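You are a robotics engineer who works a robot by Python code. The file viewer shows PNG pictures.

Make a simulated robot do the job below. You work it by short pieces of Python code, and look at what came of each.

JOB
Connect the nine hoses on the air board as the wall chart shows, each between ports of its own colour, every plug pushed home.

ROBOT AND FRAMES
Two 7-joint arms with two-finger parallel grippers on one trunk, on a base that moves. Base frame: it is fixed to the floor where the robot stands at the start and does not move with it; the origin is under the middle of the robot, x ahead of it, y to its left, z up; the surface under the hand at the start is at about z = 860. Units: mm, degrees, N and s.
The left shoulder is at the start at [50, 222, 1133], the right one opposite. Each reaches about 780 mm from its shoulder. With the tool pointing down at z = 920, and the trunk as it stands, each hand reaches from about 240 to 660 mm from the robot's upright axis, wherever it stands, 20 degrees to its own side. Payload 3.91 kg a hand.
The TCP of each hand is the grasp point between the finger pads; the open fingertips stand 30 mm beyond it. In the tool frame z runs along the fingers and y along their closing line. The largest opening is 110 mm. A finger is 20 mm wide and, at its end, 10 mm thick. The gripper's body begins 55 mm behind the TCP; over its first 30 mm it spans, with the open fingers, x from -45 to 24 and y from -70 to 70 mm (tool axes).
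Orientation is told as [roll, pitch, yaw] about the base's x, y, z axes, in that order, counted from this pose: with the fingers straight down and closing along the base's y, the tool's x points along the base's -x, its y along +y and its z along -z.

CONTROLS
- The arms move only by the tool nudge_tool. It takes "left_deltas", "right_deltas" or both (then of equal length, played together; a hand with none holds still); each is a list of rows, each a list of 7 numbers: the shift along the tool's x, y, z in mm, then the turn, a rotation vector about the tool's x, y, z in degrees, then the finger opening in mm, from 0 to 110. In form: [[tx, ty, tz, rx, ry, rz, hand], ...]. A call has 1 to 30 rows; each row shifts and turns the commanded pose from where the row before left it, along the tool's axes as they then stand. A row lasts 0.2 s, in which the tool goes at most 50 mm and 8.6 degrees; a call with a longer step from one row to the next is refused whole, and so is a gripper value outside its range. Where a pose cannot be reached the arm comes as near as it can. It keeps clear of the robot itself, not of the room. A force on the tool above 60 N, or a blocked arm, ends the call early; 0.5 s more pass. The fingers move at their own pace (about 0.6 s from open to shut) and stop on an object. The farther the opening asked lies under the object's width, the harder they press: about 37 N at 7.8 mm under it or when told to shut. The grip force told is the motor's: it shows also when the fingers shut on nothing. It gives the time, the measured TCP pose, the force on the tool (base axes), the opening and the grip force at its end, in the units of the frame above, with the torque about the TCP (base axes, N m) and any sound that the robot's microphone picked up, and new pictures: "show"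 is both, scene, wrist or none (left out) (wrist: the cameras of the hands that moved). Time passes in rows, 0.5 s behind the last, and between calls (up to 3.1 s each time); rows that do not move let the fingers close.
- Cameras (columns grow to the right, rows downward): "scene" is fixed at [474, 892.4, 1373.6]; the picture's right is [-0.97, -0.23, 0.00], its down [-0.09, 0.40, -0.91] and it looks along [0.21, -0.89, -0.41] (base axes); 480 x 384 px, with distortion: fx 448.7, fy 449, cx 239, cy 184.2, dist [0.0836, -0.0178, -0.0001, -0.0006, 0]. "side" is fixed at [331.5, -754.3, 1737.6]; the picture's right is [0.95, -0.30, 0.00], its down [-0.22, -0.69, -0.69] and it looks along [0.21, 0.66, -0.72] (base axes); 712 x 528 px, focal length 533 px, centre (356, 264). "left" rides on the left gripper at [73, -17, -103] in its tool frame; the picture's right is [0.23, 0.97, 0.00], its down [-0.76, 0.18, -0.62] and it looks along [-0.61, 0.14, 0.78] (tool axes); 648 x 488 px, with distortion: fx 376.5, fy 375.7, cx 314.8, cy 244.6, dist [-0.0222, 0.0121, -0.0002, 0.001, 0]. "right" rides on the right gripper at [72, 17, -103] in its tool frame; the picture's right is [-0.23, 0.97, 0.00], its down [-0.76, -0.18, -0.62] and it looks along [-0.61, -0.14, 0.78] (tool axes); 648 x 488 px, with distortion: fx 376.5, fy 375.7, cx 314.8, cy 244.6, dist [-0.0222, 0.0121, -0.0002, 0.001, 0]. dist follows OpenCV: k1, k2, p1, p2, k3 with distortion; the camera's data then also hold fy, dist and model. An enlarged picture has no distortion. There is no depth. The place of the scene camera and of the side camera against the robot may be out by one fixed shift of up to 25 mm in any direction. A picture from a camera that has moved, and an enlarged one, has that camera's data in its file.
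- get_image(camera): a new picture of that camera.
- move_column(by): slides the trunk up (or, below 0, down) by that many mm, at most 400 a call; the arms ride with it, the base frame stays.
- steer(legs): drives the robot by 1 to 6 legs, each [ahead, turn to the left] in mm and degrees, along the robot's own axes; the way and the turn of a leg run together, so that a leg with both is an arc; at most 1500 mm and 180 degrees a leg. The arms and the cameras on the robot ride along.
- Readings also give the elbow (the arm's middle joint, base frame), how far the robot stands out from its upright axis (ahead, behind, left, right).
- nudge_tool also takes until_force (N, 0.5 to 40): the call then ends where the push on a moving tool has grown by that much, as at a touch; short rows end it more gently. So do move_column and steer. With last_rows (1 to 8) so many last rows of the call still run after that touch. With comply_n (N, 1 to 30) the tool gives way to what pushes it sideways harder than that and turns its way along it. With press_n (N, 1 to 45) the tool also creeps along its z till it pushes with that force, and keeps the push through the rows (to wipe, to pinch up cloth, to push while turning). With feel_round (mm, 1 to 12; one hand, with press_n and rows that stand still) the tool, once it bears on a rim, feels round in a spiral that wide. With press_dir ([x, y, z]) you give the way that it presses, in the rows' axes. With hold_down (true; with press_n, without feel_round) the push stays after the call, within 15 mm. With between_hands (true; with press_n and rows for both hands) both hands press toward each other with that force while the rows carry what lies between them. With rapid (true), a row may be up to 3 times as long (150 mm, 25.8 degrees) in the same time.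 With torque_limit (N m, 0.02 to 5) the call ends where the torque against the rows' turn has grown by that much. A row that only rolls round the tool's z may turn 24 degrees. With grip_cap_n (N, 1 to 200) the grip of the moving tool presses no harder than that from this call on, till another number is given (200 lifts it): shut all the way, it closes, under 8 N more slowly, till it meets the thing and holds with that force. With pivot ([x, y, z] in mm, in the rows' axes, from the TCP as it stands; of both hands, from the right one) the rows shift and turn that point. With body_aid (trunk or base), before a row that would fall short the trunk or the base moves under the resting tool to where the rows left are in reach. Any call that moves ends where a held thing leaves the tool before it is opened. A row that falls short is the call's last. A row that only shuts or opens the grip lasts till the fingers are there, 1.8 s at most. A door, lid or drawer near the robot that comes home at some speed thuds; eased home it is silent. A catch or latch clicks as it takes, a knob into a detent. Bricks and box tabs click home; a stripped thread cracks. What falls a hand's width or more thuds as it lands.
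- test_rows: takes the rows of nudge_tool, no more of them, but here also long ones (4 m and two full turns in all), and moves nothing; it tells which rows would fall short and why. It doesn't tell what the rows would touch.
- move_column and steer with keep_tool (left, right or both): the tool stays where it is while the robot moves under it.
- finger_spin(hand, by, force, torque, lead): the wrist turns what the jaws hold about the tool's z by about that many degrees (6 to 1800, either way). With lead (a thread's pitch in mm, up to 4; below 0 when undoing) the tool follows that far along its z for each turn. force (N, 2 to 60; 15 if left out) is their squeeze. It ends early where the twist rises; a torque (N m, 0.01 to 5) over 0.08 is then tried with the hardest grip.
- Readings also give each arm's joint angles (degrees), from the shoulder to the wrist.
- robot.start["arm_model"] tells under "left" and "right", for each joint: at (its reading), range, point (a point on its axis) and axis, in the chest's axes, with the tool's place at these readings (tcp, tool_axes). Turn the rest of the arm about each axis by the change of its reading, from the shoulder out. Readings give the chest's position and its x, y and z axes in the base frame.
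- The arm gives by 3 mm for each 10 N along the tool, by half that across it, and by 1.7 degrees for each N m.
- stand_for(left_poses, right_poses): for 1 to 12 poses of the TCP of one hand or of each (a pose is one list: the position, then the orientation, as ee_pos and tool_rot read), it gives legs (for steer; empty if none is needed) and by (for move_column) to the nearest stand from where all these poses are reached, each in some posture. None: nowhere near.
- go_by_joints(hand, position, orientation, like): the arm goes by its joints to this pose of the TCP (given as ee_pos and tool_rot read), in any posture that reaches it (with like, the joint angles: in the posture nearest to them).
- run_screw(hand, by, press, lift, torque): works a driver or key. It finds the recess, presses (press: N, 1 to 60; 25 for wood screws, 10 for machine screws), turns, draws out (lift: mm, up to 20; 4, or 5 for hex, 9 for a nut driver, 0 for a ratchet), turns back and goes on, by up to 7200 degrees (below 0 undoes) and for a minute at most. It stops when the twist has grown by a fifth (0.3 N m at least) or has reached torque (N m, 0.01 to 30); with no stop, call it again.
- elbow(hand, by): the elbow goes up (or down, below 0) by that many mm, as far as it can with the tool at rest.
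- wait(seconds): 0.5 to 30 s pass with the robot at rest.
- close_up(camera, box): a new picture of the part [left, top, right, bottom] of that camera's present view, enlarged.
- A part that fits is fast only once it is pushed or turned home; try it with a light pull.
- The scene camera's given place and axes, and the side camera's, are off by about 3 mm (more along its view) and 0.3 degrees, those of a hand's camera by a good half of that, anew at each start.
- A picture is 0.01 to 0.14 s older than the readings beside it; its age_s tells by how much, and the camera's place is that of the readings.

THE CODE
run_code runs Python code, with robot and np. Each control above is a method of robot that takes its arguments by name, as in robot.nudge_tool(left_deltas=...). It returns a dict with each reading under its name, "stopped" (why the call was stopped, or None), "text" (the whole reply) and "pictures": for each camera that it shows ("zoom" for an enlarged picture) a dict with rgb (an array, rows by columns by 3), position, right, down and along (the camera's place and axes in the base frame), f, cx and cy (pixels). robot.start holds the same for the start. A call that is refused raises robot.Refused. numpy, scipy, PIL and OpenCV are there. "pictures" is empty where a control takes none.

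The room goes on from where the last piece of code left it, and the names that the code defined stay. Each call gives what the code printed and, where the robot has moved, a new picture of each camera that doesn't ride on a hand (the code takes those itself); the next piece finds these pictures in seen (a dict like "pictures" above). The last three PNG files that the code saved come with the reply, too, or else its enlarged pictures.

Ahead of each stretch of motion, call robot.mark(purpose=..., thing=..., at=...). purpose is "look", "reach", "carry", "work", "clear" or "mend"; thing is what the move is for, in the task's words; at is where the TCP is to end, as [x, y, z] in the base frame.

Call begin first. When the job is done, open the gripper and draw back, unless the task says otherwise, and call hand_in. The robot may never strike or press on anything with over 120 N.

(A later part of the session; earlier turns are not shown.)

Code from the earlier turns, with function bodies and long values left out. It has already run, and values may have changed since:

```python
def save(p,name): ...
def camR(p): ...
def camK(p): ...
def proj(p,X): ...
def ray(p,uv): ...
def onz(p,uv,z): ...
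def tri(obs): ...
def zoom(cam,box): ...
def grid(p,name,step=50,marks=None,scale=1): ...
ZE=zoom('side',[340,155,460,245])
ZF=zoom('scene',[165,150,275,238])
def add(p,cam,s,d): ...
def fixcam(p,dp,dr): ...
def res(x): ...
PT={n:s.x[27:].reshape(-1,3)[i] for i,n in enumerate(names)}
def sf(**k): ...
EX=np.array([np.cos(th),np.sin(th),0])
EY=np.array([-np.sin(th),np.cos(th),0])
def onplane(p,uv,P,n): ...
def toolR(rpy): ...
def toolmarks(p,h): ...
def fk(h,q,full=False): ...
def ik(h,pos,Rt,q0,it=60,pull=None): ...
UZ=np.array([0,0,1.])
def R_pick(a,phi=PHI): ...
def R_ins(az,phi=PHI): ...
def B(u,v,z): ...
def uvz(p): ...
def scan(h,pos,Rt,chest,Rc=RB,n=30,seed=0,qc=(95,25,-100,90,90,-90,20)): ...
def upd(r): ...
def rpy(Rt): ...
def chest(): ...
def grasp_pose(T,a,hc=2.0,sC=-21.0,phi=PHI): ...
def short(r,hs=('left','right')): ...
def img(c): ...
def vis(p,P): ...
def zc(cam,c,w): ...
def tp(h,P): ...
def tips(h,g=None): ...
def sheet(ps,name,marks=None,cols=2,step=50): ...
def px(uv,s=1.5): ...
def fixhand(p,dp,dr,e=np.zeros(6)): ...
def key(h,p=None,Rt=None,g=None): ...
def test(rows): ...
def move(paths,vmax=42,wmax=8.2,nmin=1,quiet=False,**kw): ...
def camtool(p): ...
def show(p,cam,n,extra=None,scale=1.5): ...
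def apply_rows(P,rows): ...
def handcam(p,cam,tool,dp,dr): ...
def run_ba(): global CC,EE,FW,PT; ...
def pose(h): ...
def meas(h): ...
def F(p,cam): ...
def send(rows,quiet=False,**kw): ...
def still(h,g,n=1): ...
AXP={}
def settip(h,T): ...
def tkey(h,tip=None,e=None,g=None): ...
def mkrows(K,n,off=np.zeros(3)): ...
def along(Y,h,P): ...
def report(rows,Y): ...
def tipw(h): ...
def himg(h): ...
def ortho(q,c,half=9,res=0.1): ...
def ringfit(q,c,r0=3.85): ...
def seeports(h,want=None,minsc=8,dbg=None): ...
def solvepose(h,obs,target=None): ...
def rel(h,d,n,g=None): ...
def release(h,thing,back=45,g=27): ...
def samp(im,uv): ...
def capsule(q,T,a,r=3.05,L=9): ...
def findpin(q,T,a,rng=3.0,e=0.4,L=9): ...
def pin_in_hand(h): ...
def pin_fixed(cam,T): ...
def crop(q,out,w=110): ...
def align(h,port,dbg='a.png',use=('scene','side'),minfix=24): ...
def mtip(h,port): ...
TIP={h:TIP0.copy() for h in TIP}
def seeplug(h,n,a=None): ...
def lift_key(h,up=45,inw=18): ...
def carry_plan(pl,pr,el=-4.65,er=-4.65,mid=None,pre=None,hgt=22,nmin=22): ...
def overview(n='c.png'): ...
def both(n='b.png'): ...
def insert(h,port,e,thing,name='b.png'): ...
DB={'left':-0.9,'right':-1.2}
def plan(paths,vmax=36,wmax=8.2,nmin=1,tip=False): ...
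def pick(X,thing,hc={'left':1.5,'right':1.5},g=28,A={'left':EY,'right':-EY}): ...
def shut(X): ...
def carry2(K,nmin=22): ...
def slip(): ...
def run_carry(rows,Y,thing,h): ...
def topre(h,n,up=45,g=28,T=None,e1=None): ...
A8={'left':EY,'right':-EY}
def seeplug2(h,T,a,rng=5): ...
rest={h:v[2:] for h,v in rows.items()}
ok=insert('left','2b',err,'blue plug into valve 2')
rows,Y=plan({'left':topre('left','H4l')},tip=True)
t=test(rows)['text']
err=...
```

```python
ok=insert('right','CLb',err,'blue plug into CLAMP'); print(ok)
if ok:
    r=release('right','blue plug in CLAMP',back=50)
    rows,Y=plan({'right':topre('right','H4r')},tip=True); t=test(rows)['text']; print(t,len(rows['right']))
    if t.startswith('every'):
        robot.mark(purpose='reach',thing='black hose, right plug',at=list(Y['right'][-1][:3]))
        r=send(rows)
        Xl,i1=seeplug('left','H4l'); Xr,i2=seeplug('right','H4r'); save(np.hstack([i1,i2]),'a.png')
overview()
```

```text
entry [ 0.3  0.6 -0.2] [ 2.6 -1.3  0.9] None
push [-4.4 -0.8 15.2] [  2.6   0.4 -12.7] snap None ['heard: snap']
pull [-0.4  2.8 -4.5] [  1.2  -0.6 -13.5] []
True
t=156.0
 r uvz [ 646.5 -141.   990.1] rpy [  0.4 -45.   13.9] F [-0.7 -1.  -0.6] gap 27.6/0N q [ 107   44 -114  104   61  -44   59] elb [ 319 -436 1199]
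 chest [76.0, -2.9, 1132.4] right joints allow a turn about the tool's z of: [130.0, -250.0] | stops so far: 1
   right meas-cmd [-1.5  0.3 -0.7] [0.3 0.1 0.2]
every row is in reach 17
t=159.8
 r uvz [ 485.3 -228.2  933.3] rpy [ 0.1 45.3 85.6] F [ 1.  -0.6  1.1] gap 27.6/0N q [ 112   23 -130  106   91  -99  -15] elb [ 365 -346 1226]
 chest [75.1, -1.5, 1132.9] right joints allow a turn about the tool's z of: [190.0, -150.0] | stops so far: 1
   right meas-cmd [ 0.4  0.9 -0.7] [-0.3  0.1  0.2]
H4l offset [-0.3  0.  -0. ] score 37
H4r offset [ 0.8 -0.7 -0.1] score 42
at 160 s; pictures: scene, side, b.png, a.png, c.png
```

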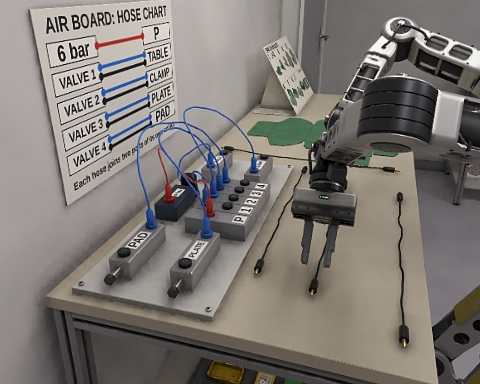

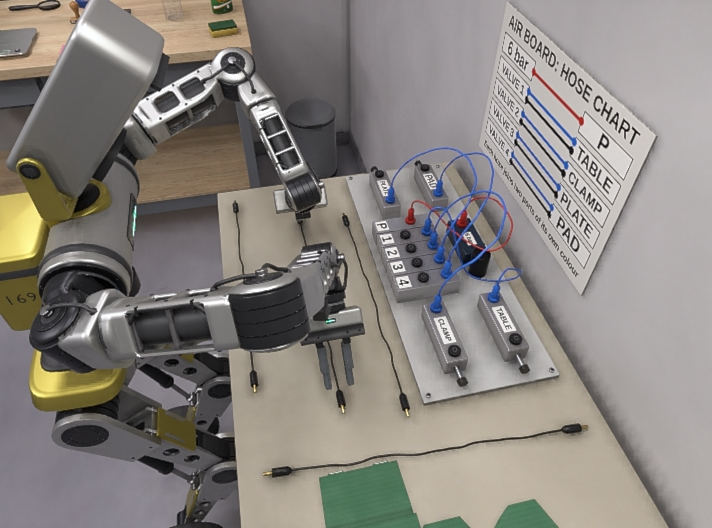

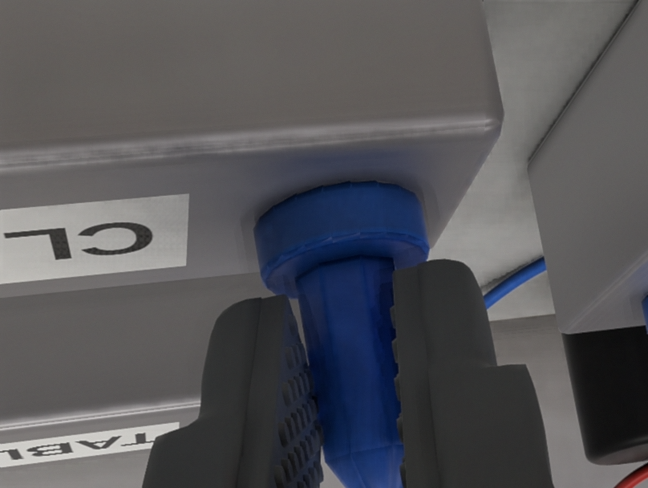

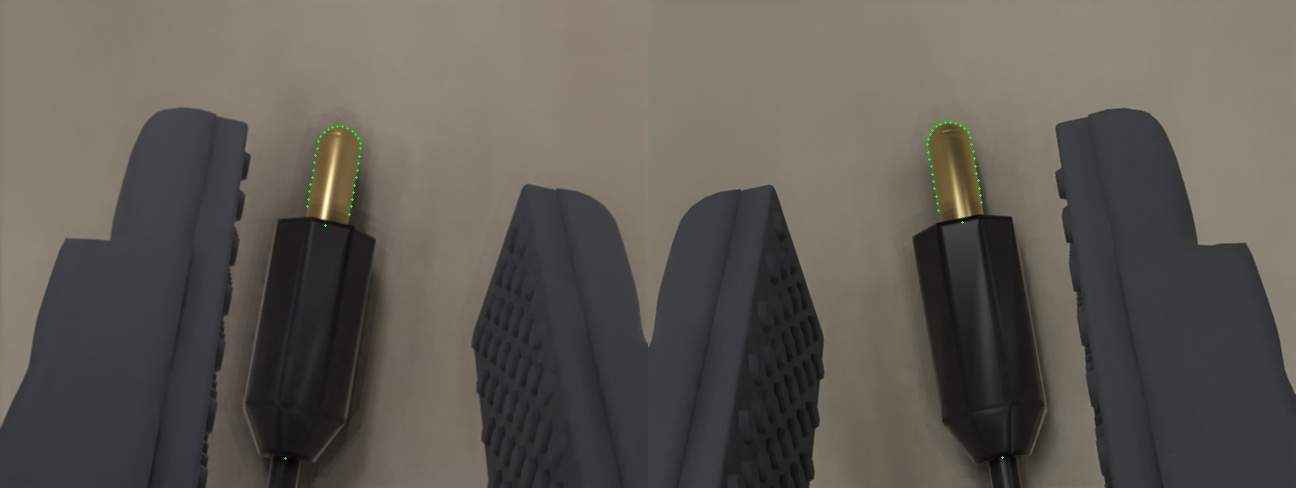

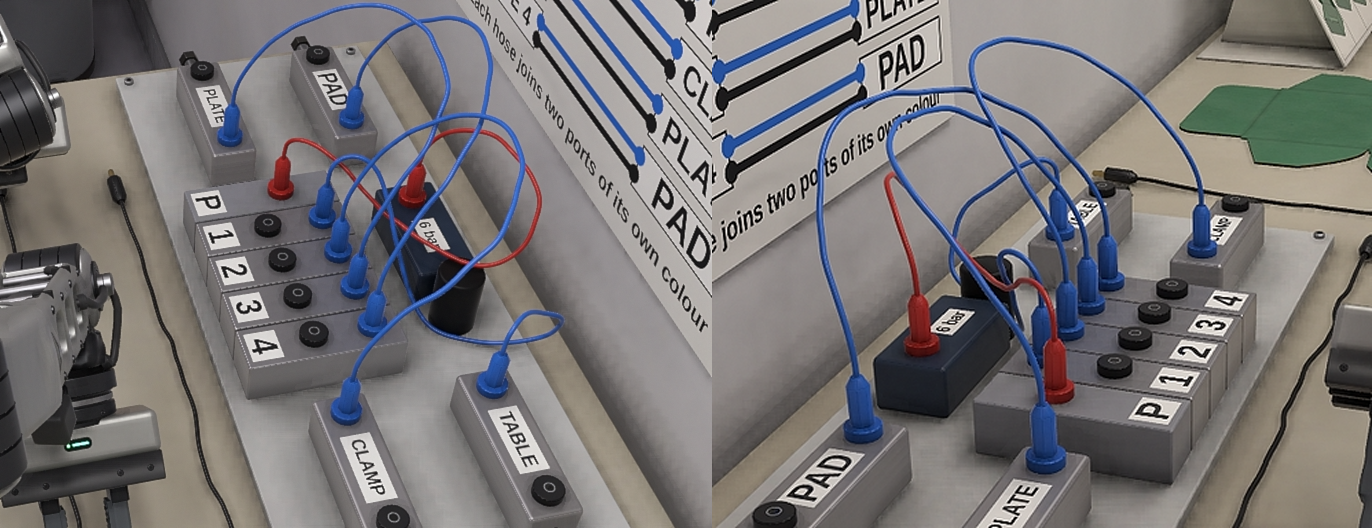

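```python
ok=pick({'left':Xl,'right':Xr},'black hose, both plugs'); print(ok)
if ok:
    rows,Y=carry2({'left':[(0.46,(535,172,1015),-5,-48),(0.74,(675,105,1040),-35,-11),(0.88,(698,93,985),-41,-7),(1,PT['1k']+UZ*22,-45,-6)],
                   'right':[(0.46,(570,-246,1015),-5,42),(0.74,(775,-262,1040),-36,3),(0.88,(814,-238,985),-41,-2),(1,PT['TAk']+UZ*22,-45,-4.65)]})
    if run_carry(rows,Y,'black hose to valve 1 and TABLE','left'):
        err=align('left','1k'); both(); overview()
```

```text
down [array([ 0.2,  0.7, -0.1]), array([-0.5,  0.8,  0.1])] None
shut [(12.6, 36.6, array([-0.3, -0. , -0.1])), (12.5, 37.2, array([ 0.1, -0.2, -0.1]))]
left tip [17.04  0.   48.49] seen [17.22  0.6  48.67] 38
right tip [17.04  0.   48.49] seen [17.04  0.1  48.49] 45
True
rows 22 every row is in reach
root dist [467. 462. 446. 427. 416. 408. 401. 395. 389. 384. 380. 378. 378. 379. 380. 381. 381. 379. 367. 353. 345. 341. 339.]
wrist dist [195. 190. 187. 207. 237. 270. 303. 336. 367. 396. 419. 437. 449. 454. 452. 445. 431. 412. 387. 367. 353. 346. 343.]
left tip z [ 867.  879.  897.  912.  927.  944.  960.  976.  991. 1003. 1013. 1019. 1024. 1028. 1032. 1035. 1038. 1040. 1022.  992.  967.  951.  942.]
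right tip z [ 867.  879.  897.  912.  927.  944.  960.  976.  991. 1003. 1013. 1019. 1024. 1028. 1032. 1035. 1038. 1040. 1022.  992.  967.  951.  942.]
t=166.9
 l uvz [678.6  92.6 986.3] rpy [ -0.3 -45.2  -5.9] F [ 0.5 -0.4 -2. ] gap 12.6/37N q [ 107   23 -116   90   58  -56   82] elb [ 420  294 1206]
 r uvz [ 800.8 -225.3  987.3] rpy [  0.1 -45.   -4.5] F [ 0.2 -0.5  0.5] gap 12.5/37N q [ 102   25 -121   55   86  -37   41] elb [ 375 -358 1184]
 chest [75.6, -2.8, 1133.0] left joints allow a turn about the tool's z of: [270.0, -160.0] | right joints allow a turn about the tool's z of: [130.0, -210.0] | stops so far: 1
   left meas-cmd [-1.4  0.2 -2.4] [-0.2 -0.2 -0.1]
   right meas-cmd [ 0.6  0.2 -1.3] [ 0.1 -0.   0.2]
left slip [-0.16 -0.1  -0.16] 46 | right slip [-0.3 -0.2 -0.3] 60 | 
tip in tool [17.06  0.5  48.51] score 46; [('1k', (2.8, -0.0), 72), ('2k', (2.6, -0.2), 68), ('3k', (2.5, -0.4), 72)]
  scene [-0.1 -0.2  0.4] score 39 used;  side [-0.6  0.5  0.3] score 20 not used;
  tip error [-2.4   0.1  -0.55] depth -0.60 rot [-0.04  0.02  0.02] max res 2.2
at 167 s; pictures: scene, side, a.png, b.png, c.png
```

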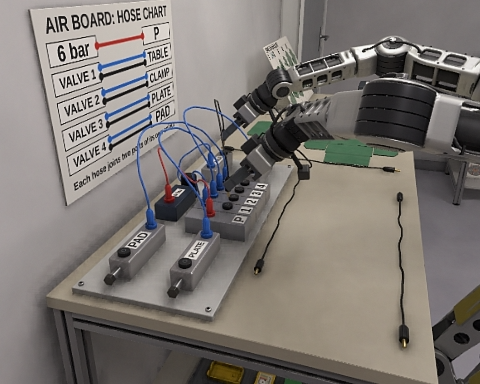

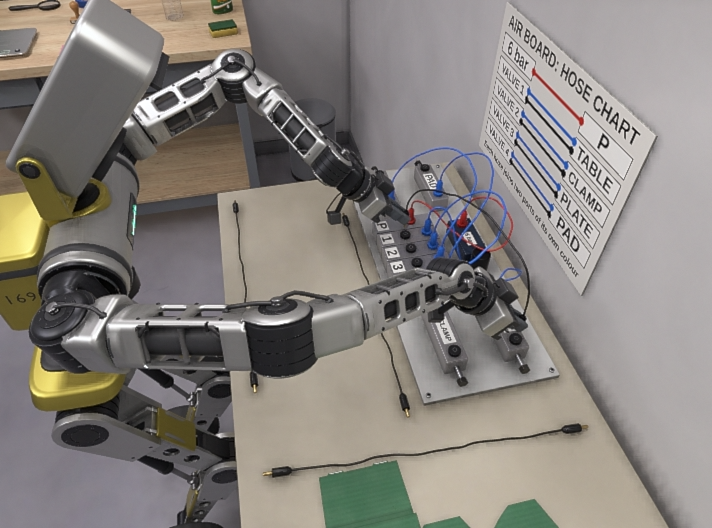

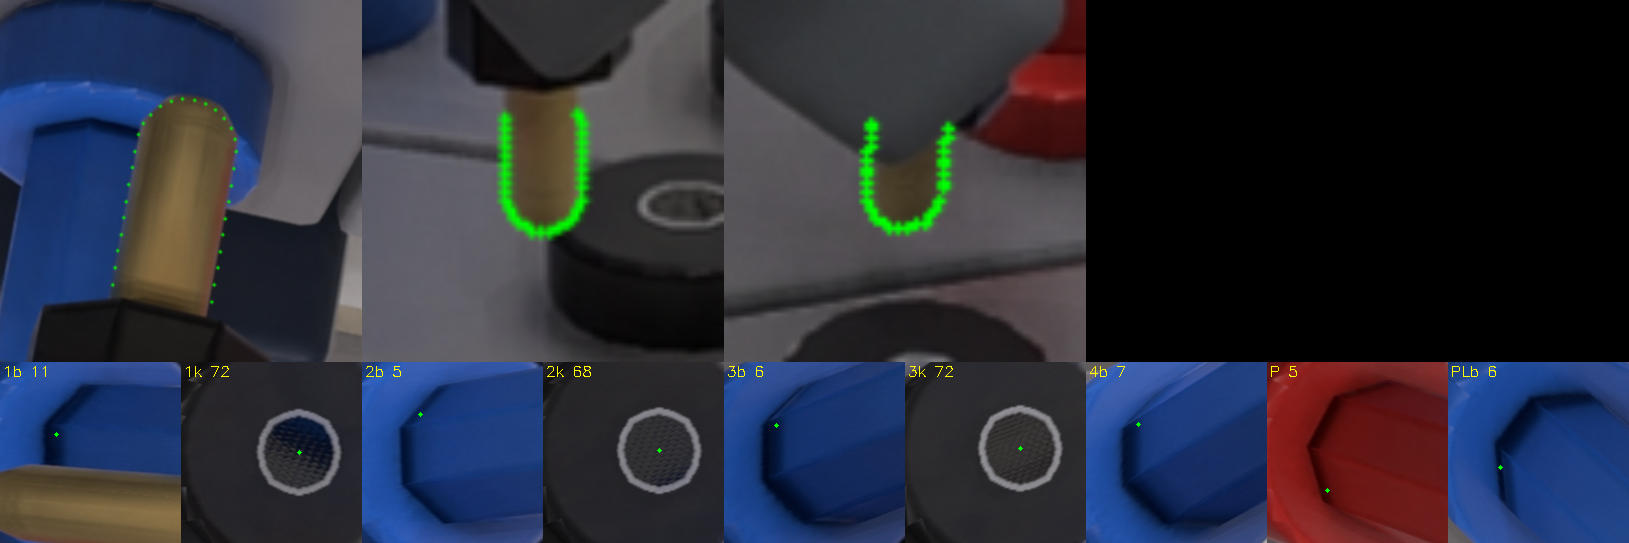

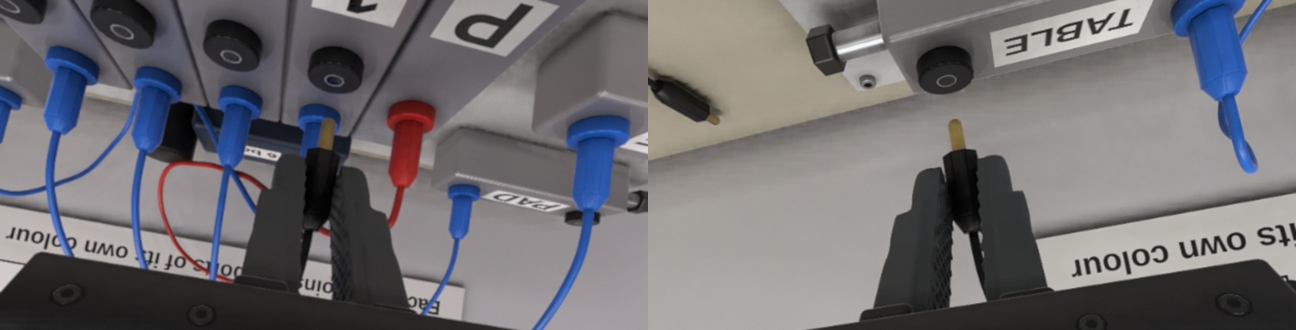

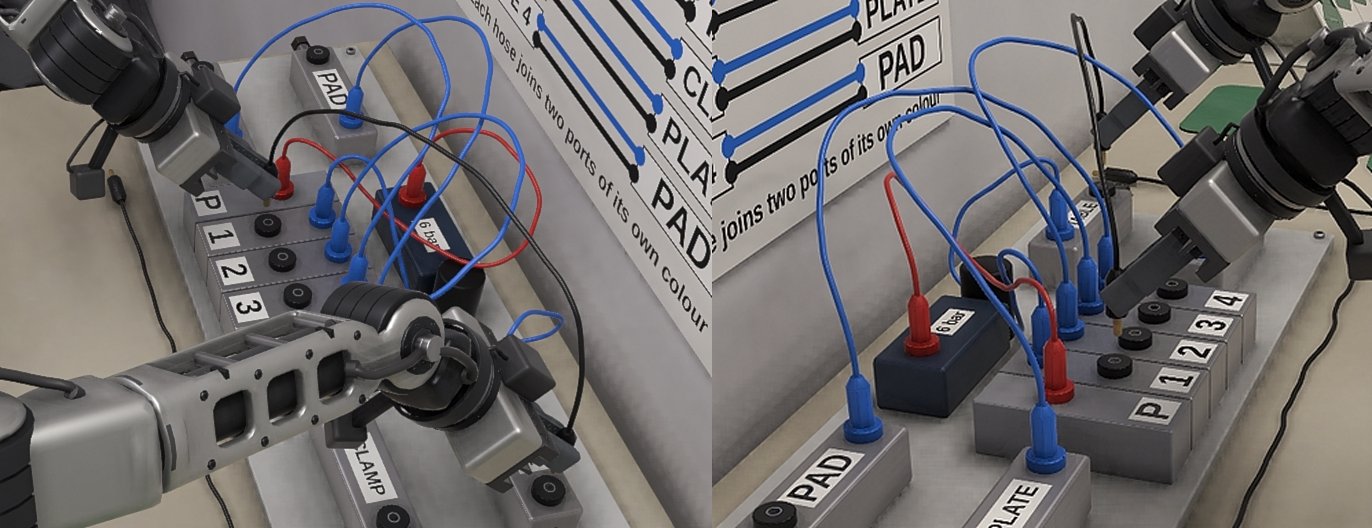

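```python
ok=insert('left','1k',err,'black plug into valve 1'); print(ok)
if ok:
    r=release('left','black plug in valve 1',back=50)
    err=align('right','TAk')
```

```text
entry [ 0.1  0.3 -0.6] [ 3.3 -1.1  1. ] None
push [-3.6  1.2 15.6] [  2.5  -0.4 -14.3] snap None ['heard: snap']
pull [ 1.2 -0.8 -6.1] [  1.1  -0.5 -13. ] []
True
t=173.2
 l uvz [646.5  92.2 992.1] rpy [ -0.1 -45.3  -6. ] F [ 0.9  0.3 -0.4] gap 26.8/0N q [ 109   25 -116   99   56  -59   87] elb [ 414  310 1216]
 chest [75.6, -3.0, 1134.5] left joints allow a turn about the tool's z of: [270.0, -160.0] | stops so far: 1
   left meas-cmd [-0.6 -0.5 -1.5] [-0.1 -0.3 -0.1]
tip in tool [16.89 -0.1  48.34] score 60; [('TAk', (2.9, -0.7), 46)]
  scene [ 1.  -0.1  1.3] score 60 used;  side [-2.2 -0.2 -1.3] score 12 not used;
  tip error [-1.    0.4  -1.51] depth -0.72 rot [ 0.01  0.02 -0.  ] max res 2.1
at 173 s; pictures: scene, side, b.png, a.png
```

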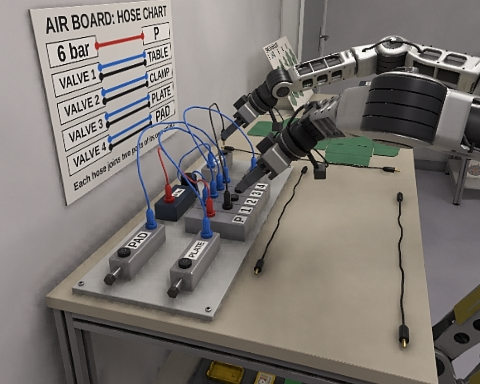

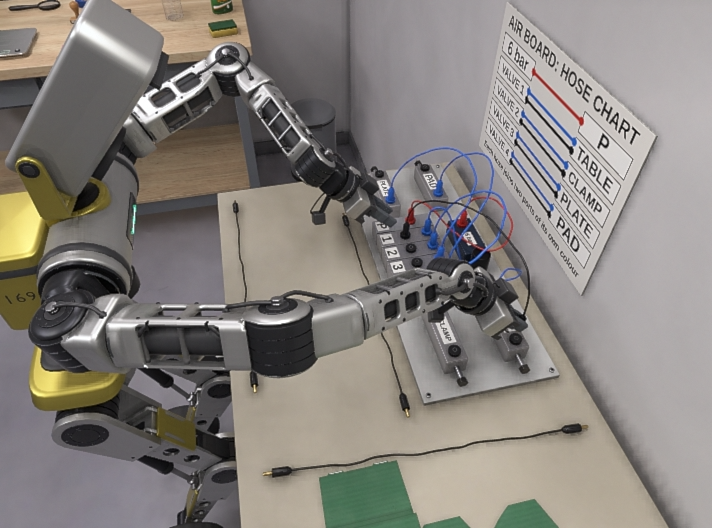

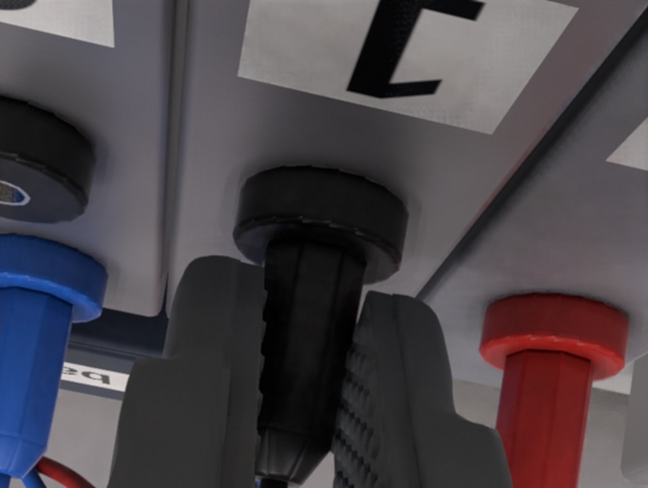

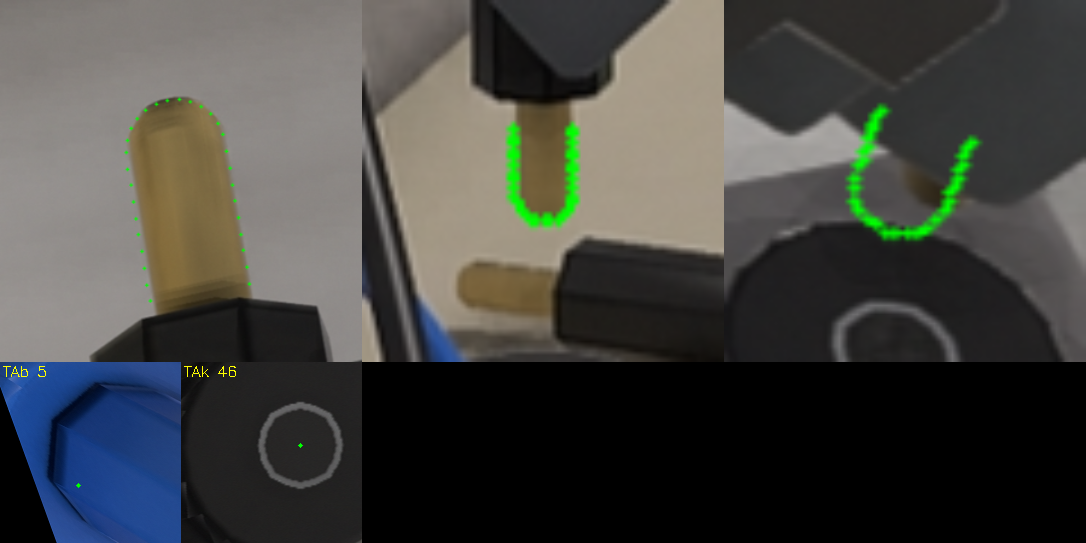

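```python
ok=insert('right','TAk',err,'black plug into TABLE'); print(ok)
if ok:
    r=release('right','black plug in TABLE',back=50)
    rows,Y=plan({'left':topre('left','H7l'),'right':topre('right','H7r')},tip=True); t=test(rows)['text']; print(t,len(rows['right']))
    print([uvz(p).round().tolist() for p in along(Y,'right',TIP['right'])])
    if t.startswith('every'):
        robot.mark(purpose='reach',thing='black hose, both plugs',at=list(Y['right'][-1][:3]))
        r=send(rows)
        Xl,i1=seeplug('left','H7l'); Xr,i2=seeplug('right','H7r'); save(np.hstack([i1,i2]),'a.png')
overview()
```

```text
entry [0.3 1.1 0.6] [1.4 0.7 2.2] None
push [-4.7 -1.3 10.6] [  1.1   0.4 -13.7] snap None ['heard: snap']
pull [-0.5 -0.  -6.9] [  1.1  -1.  -13.4] []
True
t=179.3
 r uvz [ 767.4 -225.9  995.4] rpy [ -0.2 -45.2  -4.3] F [0.3 0.5 0.1] gap 26.5/0N q [ 106   31 -122   69   77  -39   52] elb [ 354 -386 1199]
 chest [75.8, -2.3, 1135.8] right joints allow a turn about the tool's z of: [120.0, -220.0] | stops so far: 1
   right meas-cmd [ 1.6 -0.1  1.1] [-0.2 -0.2  0.2]
every row is in reach 19
[[788.0, -226.0, 948.0], [775.0, -227.0, 951.0], [750.0, -229.0, 956.0], [714.0, -232.0, 964.0], [681.0, -235.0, 971.0], [655.0, -237.0, 975.0], [641.0, -240.0, 975.0], [632.0, -247.0, 974.0], [625.0, -256.0, 973.0], [619.0, -266.0, 972.0], [615.0, -275.0, 971.0], [611.0, -283.0, 969.0], [607.0, -289.0, 967.0], [604.0, -293.0, 962.0], [601.0, -297.0, 954.0], [598.0, -301.0, 944.0], [596.0, -304.0, 932.0], [595.0, -306.0, 922.0], [595.0, -307.0, 915.0], [595.0, -307.0, 912.0]]
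t=183.7
 l uvz [593.5 204.2 933.5] rpy [  0.   44.9 -95. ] F [ 0.  -0.4 -1. ] gap 28.0/0N q [ 103    9 -126   71   88 -100  -35] elb [ 435  226 1189]
 r uvz [ 596.5 -261.3  933.4] rpy [-0.1 45.1 85.3] F [ 0.9 -0.3 -0.1] gap 27.9/0N q [ 107   19 -131   78   87  -96  -37] elb [ 383 -331 1202]
 chest [75.2, -1.6, 1134.4] left joints allow a turn about the tool's z of: [130.0, -200.0] | right joints allow a turn about the tool's z of: [210.0, -130.0] | stops so far: 1
   left meas-cmd [-0.3  1.7 -0.5] [-0.1  0.  -0.3]
   right meas-cmd [ 1.7 -0.7 -0.6] [-0.1 -0.1  0. ]
H7l offset [ 0.1 -1.5 -0. ] score 32
H7r offset [-0.4  0.4 -0.1] score 42
at 184 s; pictures: scene, side, b.png, a.png, c.png
```

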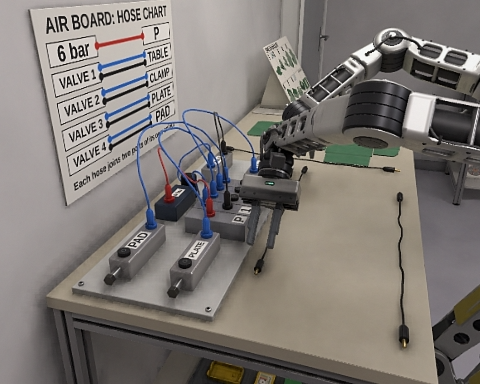

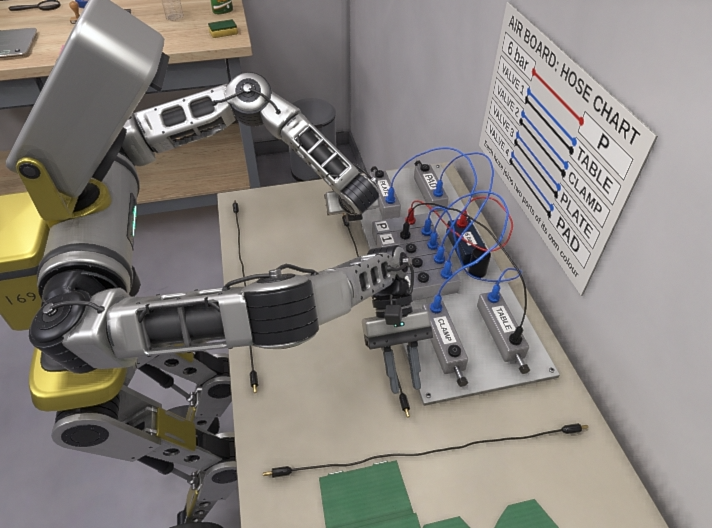

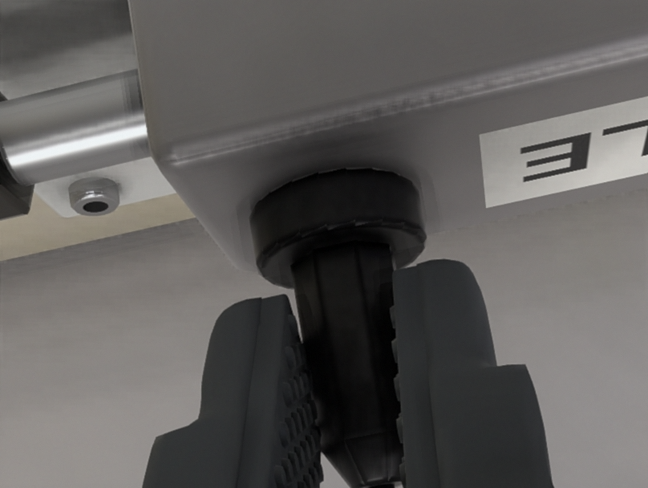

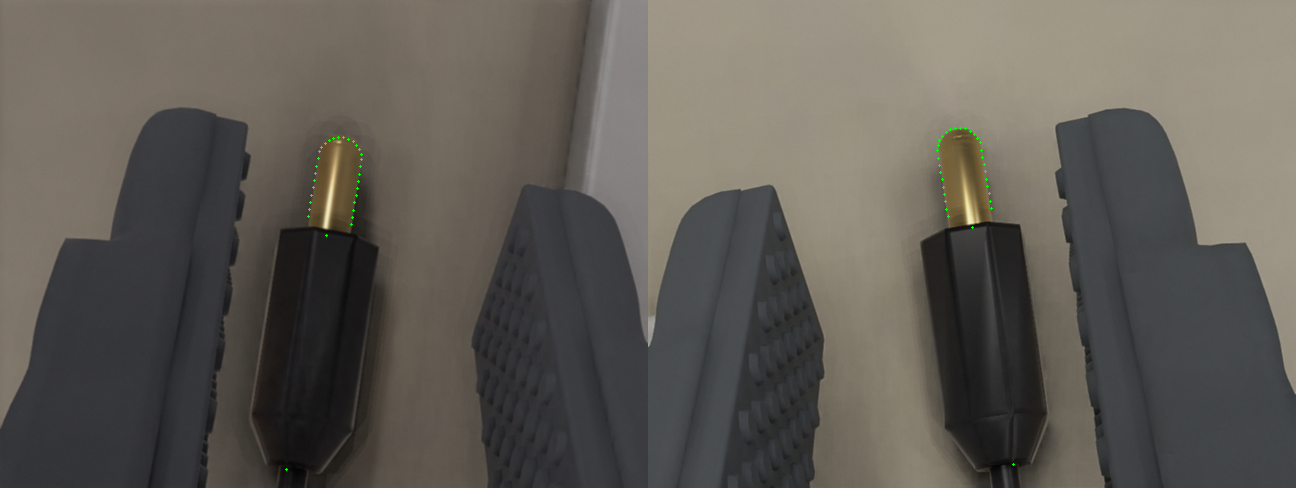

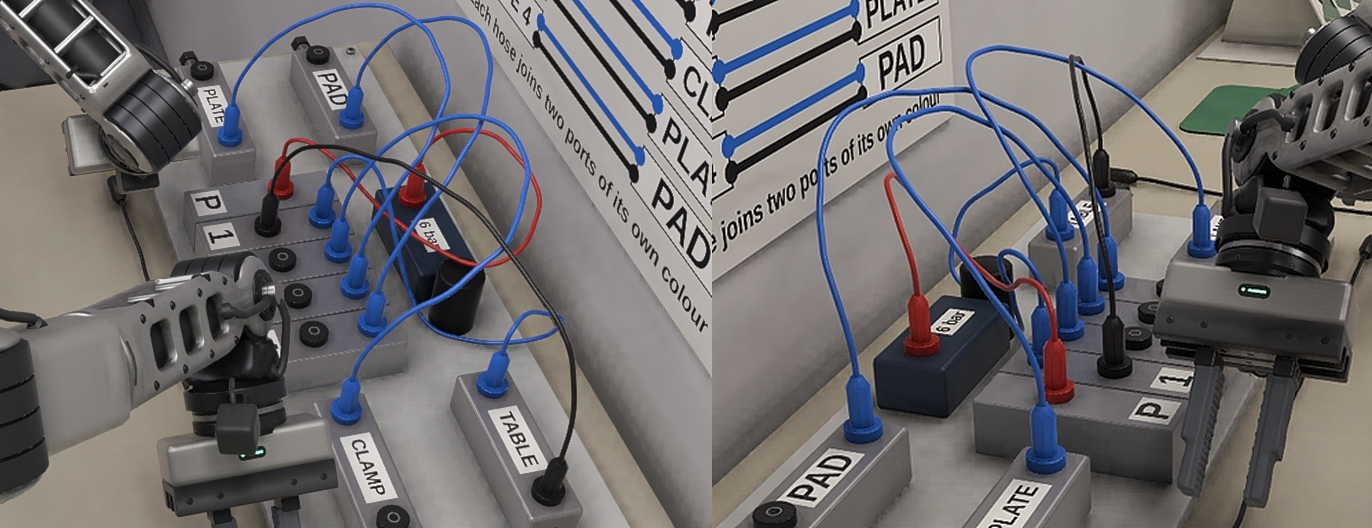

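```python
zs=zc('scene',(262,215),110); qs=F(zs,'scene')
M=np.r_[tp('left',[[x,y,z] for x in(-24,24) for y in(-60,60) for z in(-55,)]),[B(644,158,912),B(644,158,870),B(644,114,912)]]
grid(qs,'a.png',marks=vis(qs,M),scale=2)
print(uvz(onz(F(ZE,'side'),(194,390),912)),uvz(onz(F(ZF,'scene'),px((521,497)),912)),tri([(F(ZE,'side'),(194,390)),(F(ZF,'scene'),px((521,497)))]))
print(uvz(tri([(F(ZE,'side'),(194,390)),(F(ZF,'scene'),px((521,497)))])[0]))
```

```text
[642.77 156.01 912.  ] [642.32 158.74 912.  ] (array([653.56, 104.39, 911.02]), [0.10672997659111937, 0.10672997659116014])
[642.94 157.03 911.02]
at 184 s; pictures: a.png
```

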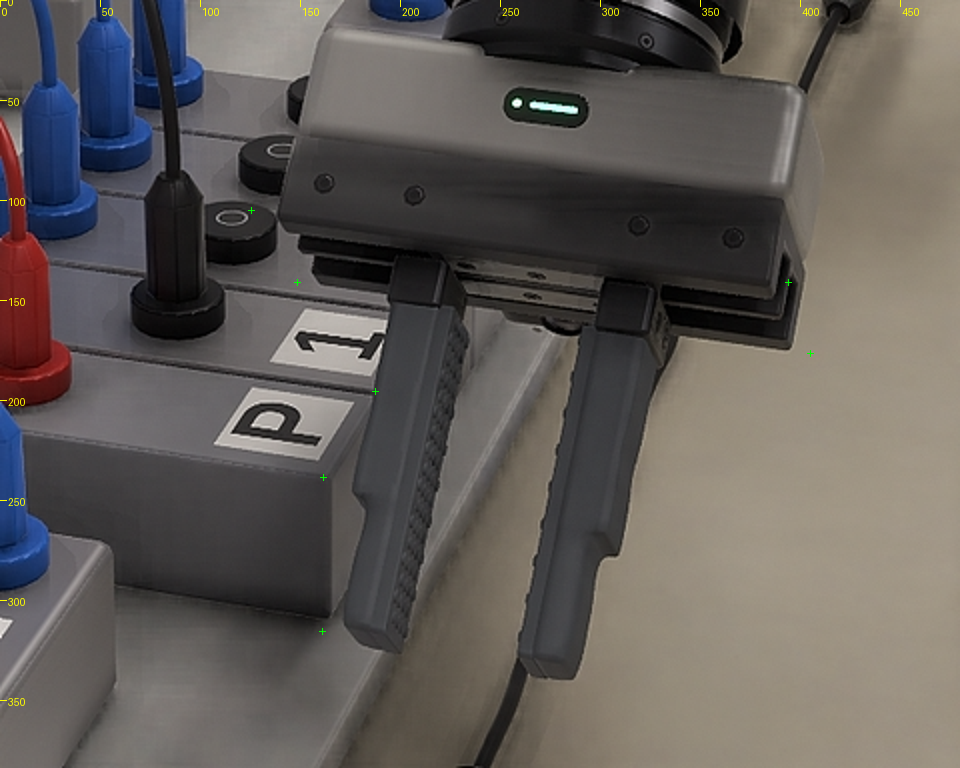

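```python
def settip(h,T):
    p,Rt=pose(h); t=Rt.T@(T-p); t[1]=0; TIP[h]=t
    a=Rt[:,2]*[1,1,0]; AXP[h]=Rt.T@(a/np.linalg.norm(a))
def pick(X,thing,hc={'left':1.5,'right':1.5},g=28,A={'left':EY,'right':-EY},phi={'left':45,'right':45}):
    G={h:grasp_pose(X[h],A[h],hc=hc[h],phi=phi[h]) for h in X}
    robot.mark(purpose='reach',thing=thing,at=list(next(iter(G.values()))[0]))
    rows,Y=plan({h:[(0.55,key(h,G[h][0]+UZ*18,G[h][1],g)),(1,key(h,G[h][0],G[h][1],g))] for h in X},nmin=5)
    r=send(rows,quiet=True); print('down',[uvz(np.array(r[h+'_wrist_force'])).round(1) for h in X],r['stopped'])
    if r['stopped'] or any(np.linalg.norm(r[h+'_wrist_force'])>5 for h in X): return False
    return shut(X)
ok=pick({'left':Xl+EX*0.5,'right':Xr+EX*0.6},'black hose, both plugs',phi={'left':49,'right':45}); print(ok,AXP)
if ok:
    rows,Y=carry2({'left':[(0.46,(590,292,1015),-8,-48),(0.74,(778,330,1040),-40,-9),(0.88,(814,323,985),-45,-5),(1,PT['PAk']+UZ*22,-49,-3)],
                   'right':[(0.46,(570,-125,1015),-5,42),(0.74,(675,-42,1045),-35,3),(0.88,(698,-40,985),-41,-2),(1,PT['4k']+UZ*22,-45,-3)]})
    if run_carry(rows,Y,'black hose to valve 4 and PAD','right'):
        err=align('right','4k'); both(); overview()
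```

```text
down [array([-0.1,  0.2,  0.9]), array([-0.3, -0.4,  0.3])] None
shut [(12.8, 37.2, array([-0.3,  0.6,  0.5])), (12.6, 37.2, array([ 0.5, -0.2,  0.4]))]
left tip [18.27  0.   46.56] seen [17.95  0.1  46.28] 33
right tip [17.04  0.   48.49] seen [17.05 -0.1  48.5 ] 44
True {'left': array([0.75, 0.  , 0.66]), 'right': array([ 0.71, -0.  ,  0.71])}
rows 23 every row is in reach
root dist [465. 460. 444. 426. 414. 404. 397. 391. 386. 382. 379. 377. 376. 376. 376. 377. 379. 380. 383. 384. 381. 381. 381. 381.]
wrist dist [204. 200. 195. 208. 231. 260. 291. 323. 353. 382. 408. 430. 445. 454. 455. 450. 440. 427. 411. 398. 387. 382. 379. 378.]
left tip z [ 867.  879.  897.  911.  926.  942.  957.  971.  985.  997. 1007. 1015. 1020. 1025. 1029. 1033. 1036. 1038. 1040. 1023.  993.  967.  951.  942.]
right tip z [ 867.  879.  897.  911.  926.  942.  957.  971.  984.  996. 1006. 1015. 1021. 1027. 1032. 1036. 1040. 1043. 1045. 1026.  993.  967.  950.  942.]
t=191.2
 l uvz [798.5 320.2 985.5] rpy [  0.3 -48.8  -3.2] F [ 0.3 -0.2 -0.2] gap 12.8/37N q [  98   33 -115   54   83  -33   33] elb [ 406  347 1163]
 r uvz [681.6 -39.5 988.3] rpy [  0.  -45.2  -2.7] F [ 0.1 -0.2 -0.2] gap 12.6/38N q [ 109   15 -119   86   62  -55   86] elb [ 385 -312 1222]
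 chest [75.6, -2.0, 1136.5] left joints allow a turn about the tool's z of: [200.0, -140.0] | right joints allow a turn about the tool's z of: [160.0, -270.0] | stops so far: 1
   left meas-cmd [-0.3 -1.  -1.2] [0.2 0.2 0. ]
   right meas-cmd [ 1.4  1.2 -0.4] [-0.  -0.2  0.3]
left slip [0.16 0.   0.14] 57 | right slip [-0.31  0.   -0.31] 47 | 
tip in tool [16.74 -0.1  48.19] score 49; [('2k', (-1.1, -1.6), 70), ('3k', (-1.3, -1.4), 63), ('4k', (-1.6, -1.1), 64)]
  scene [ 2.1  1.3 -1.5] score 9 not used;  side [0.4 0.1 0.3] score 15 not used;
  tip error [-0.81  1.19  0.68] depth -1.20 rot [-0.07  0.    0.06] max res 1.5
at 191 s; pictures: scene, side, a.png, b.png, c.png
```

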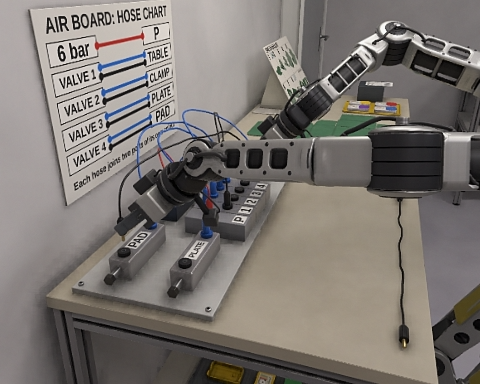

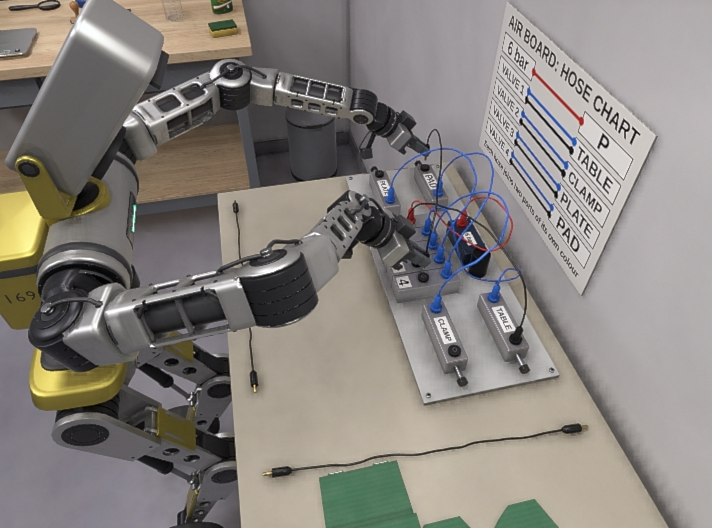

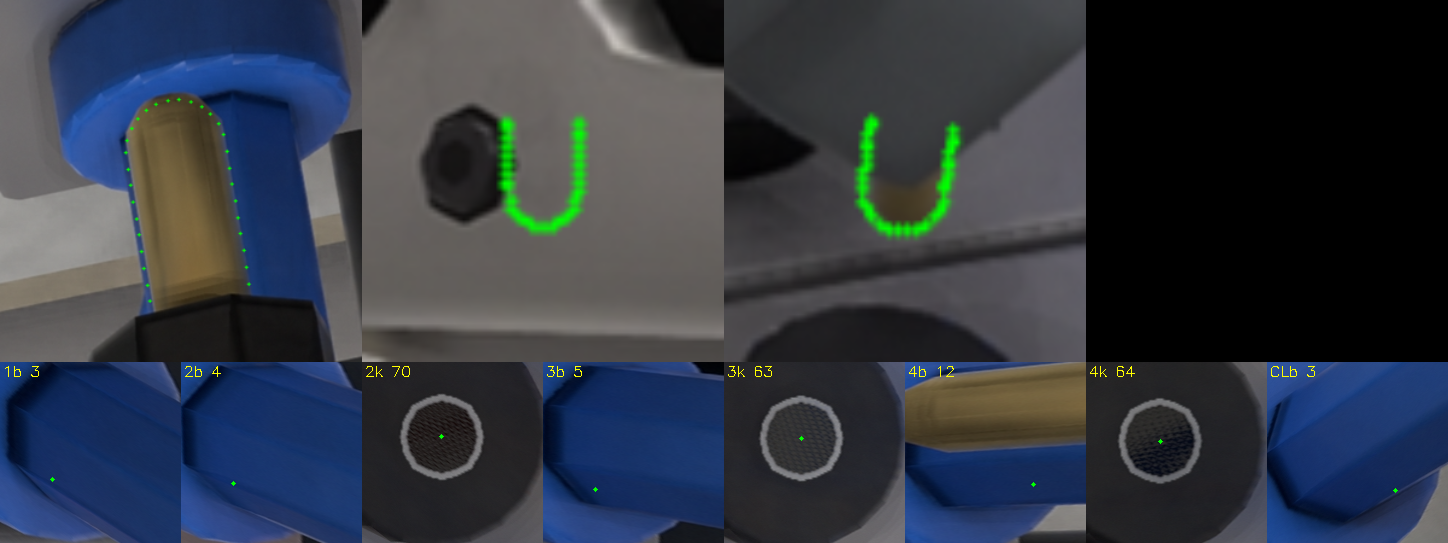

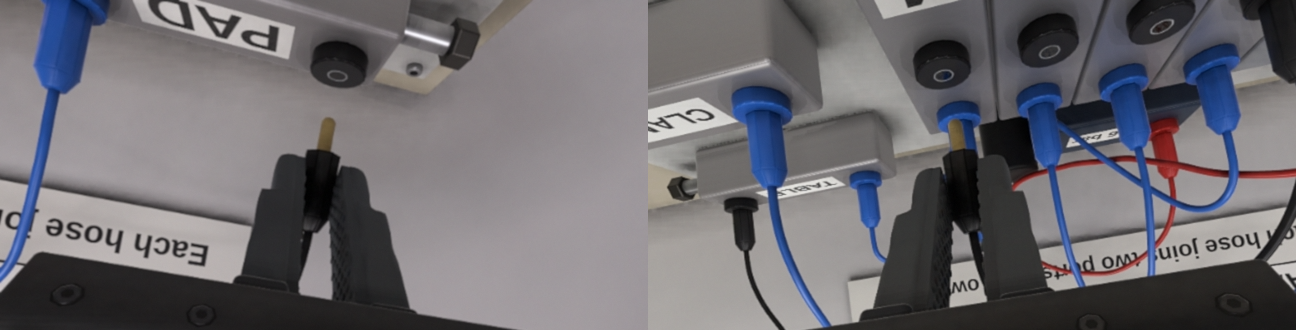

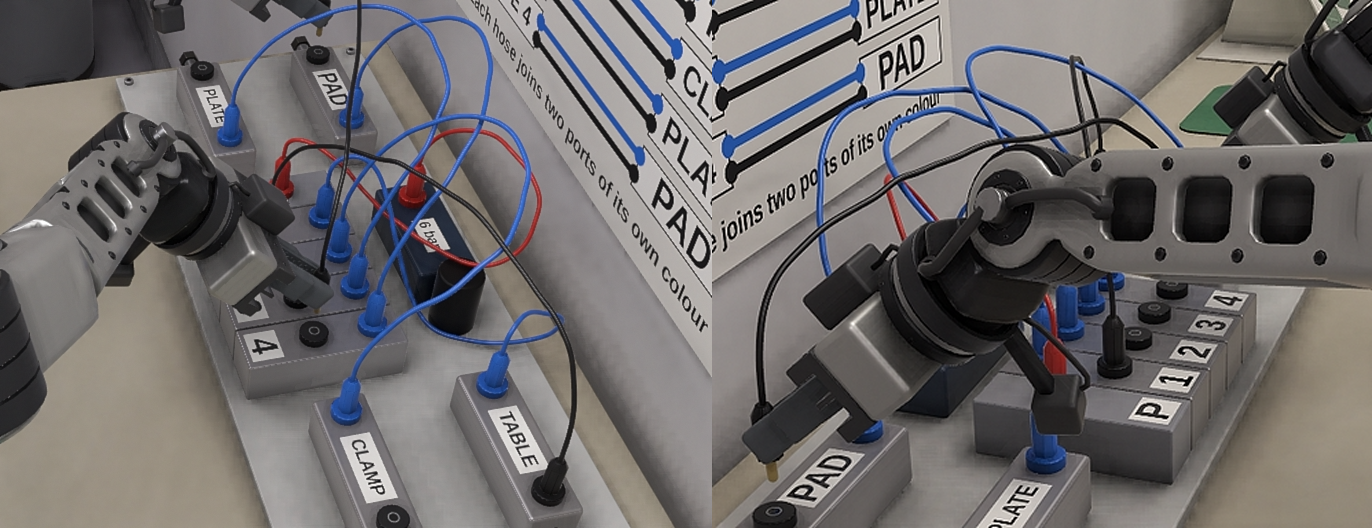

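```python
ok=insert('right','4k',err+EX*0.35,'black plug into valve 4'); print(ok)
if ok:
    r=release('right','black plug in valve 4',back=50)
    err=align('left','PAk')
```

```text
entry [-1.1  1.1  0.5] [ 1.5 -1.   0.5] None
push [-4.1 -0.7 16.9] [  1.1  -1.8 -13.4] snap None ['heard: snap']
pull [ 1.5  3.7 -4.1] [  0.9  -0.9 -12.9] []
True
t=196.8
 r uvz [645.4 -41.9 992.5] rpy [  0.  -45.   -2.7] F [1.1 0.3 0.2] gap 26.4/0N q [ 111   19 -118   97   59  -60   91] elb [ 374 -324 1226]
 chest [75.0, -2.7, 1135.6] right joints allow a turn about the tool's z of: [160.0, -280.0] | stops so far: 1
   right meas-cmd [0.1 0.9 0.6] [-0.   0.   0.3]
tip in tool [18.11  0.1  46.43] score 58; [('PAk', (1.7, 0.2), 52)]
  scene [-0.9 -1.2  0.9] score 58 used;  side [-1.   1.   0.8] score 49 used;
  tip error [-2.22 -0.21 -0.02] depth -0.62 rot [0.   0.01 0.  ] max res 2.0
at 197 s; pictures: scene, side, b.png, a.png
```

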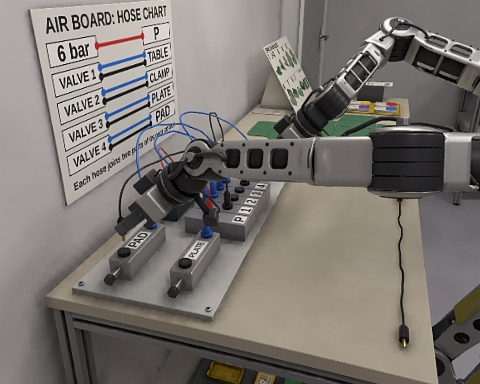

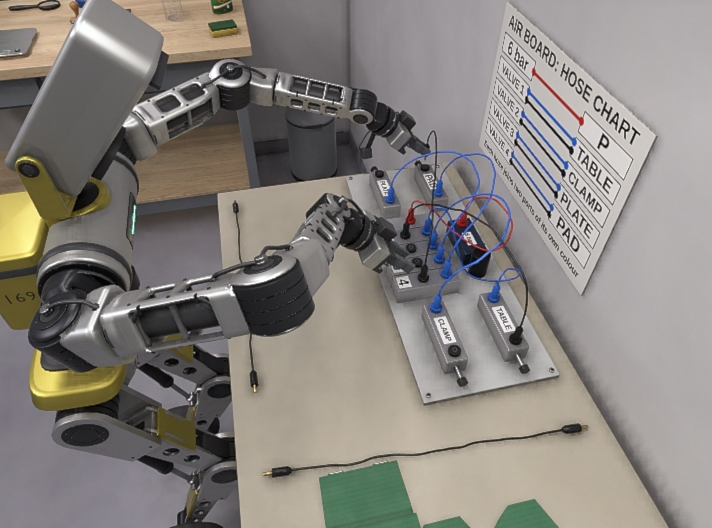

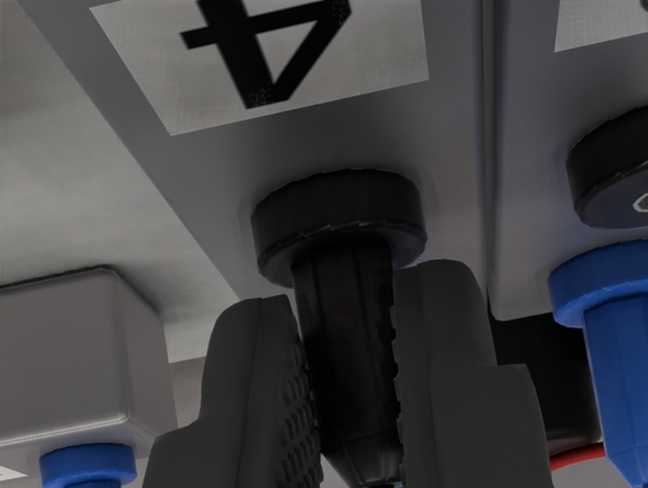

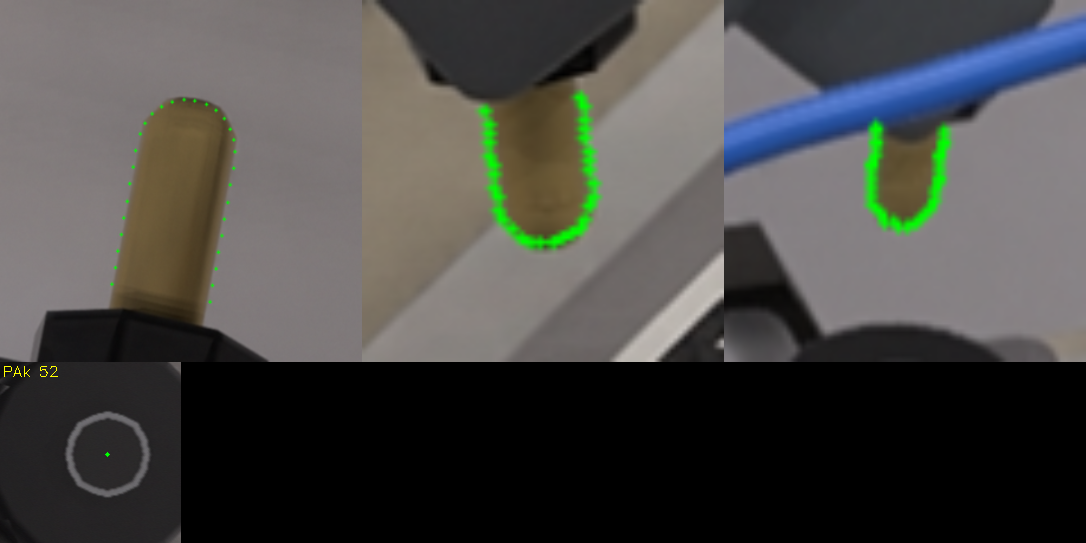

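```python
ok=insert('left','PAk',err,'black plug into PAD'); print(ok)
if ok:
    r=release('left','black plug in PAD',back=50)
    AXP['left']=AXP['right'].copy()
    rows,Y=plan({'left':topre('left','H1l'),'right':topre('right','H1r')},tip=True); t=test(rows)['text']; print(t,len(rows['right']))
    rr={h:rows[h]+[[float(v) for v in R_pick(A8[h]).T@(-UZ*45)]+[0,0,0,28]] for h in rows}; t2=test(rr)['text']; print(t2)
    if t.startswith('every') and t2.startswith('every'):
        robot.mark(purpose='reach',thing='black hose, both plugs',at=list(Y['left'][-1][:3]))
        r=send(rows)
        Xl,i1=seeplug('left','H1l'); Xr,i2=seeplug('right','H1r'); save(np.hstack([i1,i2]),'a.png')
overview()
```

```text
entry [-0.5 -0.2 -0.3] [2.5 1.6 1.8] None
push [-5.2  0.2 15.4] [  2.2   1.1 -12.8] snap None ['heard: snap']
pull [-1.1 -2.5 -5.6] [  1.8   1.2 -14.1] []
True
t=203.2
 l uvz [762.3 319.9 988. ] rpy [  0.2 -49.1  -3.3] F [ 0.1  0.8 -0.3] gap 26.6/0N q [ 101   41 -115   69   70  -36   46] elb [ 386  382 1175]
 chest [75.8, -2.4, 1135.1] left joints allow a turn about the tool's z of: [220.0, -130.0] | stops so far: 1
   left meas-cmd [-1.  -0.3 -0.3] [ 0.1 -0.1 -0.1]
every row is in reach 21
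every row is in reach
t=207.8
 l uvz [334.8 308.2 933.8] rpy [  0.2  45.1 -94.4] F [-0.4 -0.5 -0.1] gap 27.7/0N q [ 110   46 -130  142   81 -109    4] elb [ 364  403 1197]
 r uvz [ 334.3 -153.9  933.3] rpy [-0.6 45.2 85.2] F [ 0.1 -0.2 -0.9] gap 27.6/0N q [ 110    9 -122  128  106  -98   19] elb [ 389 -278 1227]
 chest [75.6, -0.7, 1135.3] left joints allow a turn about the tool's z of: [170.0, -170.0] | right joints allow a turn about the tool's z of: [170.0, -190.0] | stops so far: 1
   left meas-cmd [-1.3 -0.8 -0.1] [ 0.1 -0.1  0.1]
   right meas-cmd [-1.8 -0.6 -0.7] [-0.2 -0.4  0.3]
H1l offset [0.4 1.1 0. ] score 44
H1r offset [ 0.8 -0.4 -0. ] score 39
at 208 s; pictures: scene, side, b.png, a.png, c.png
```

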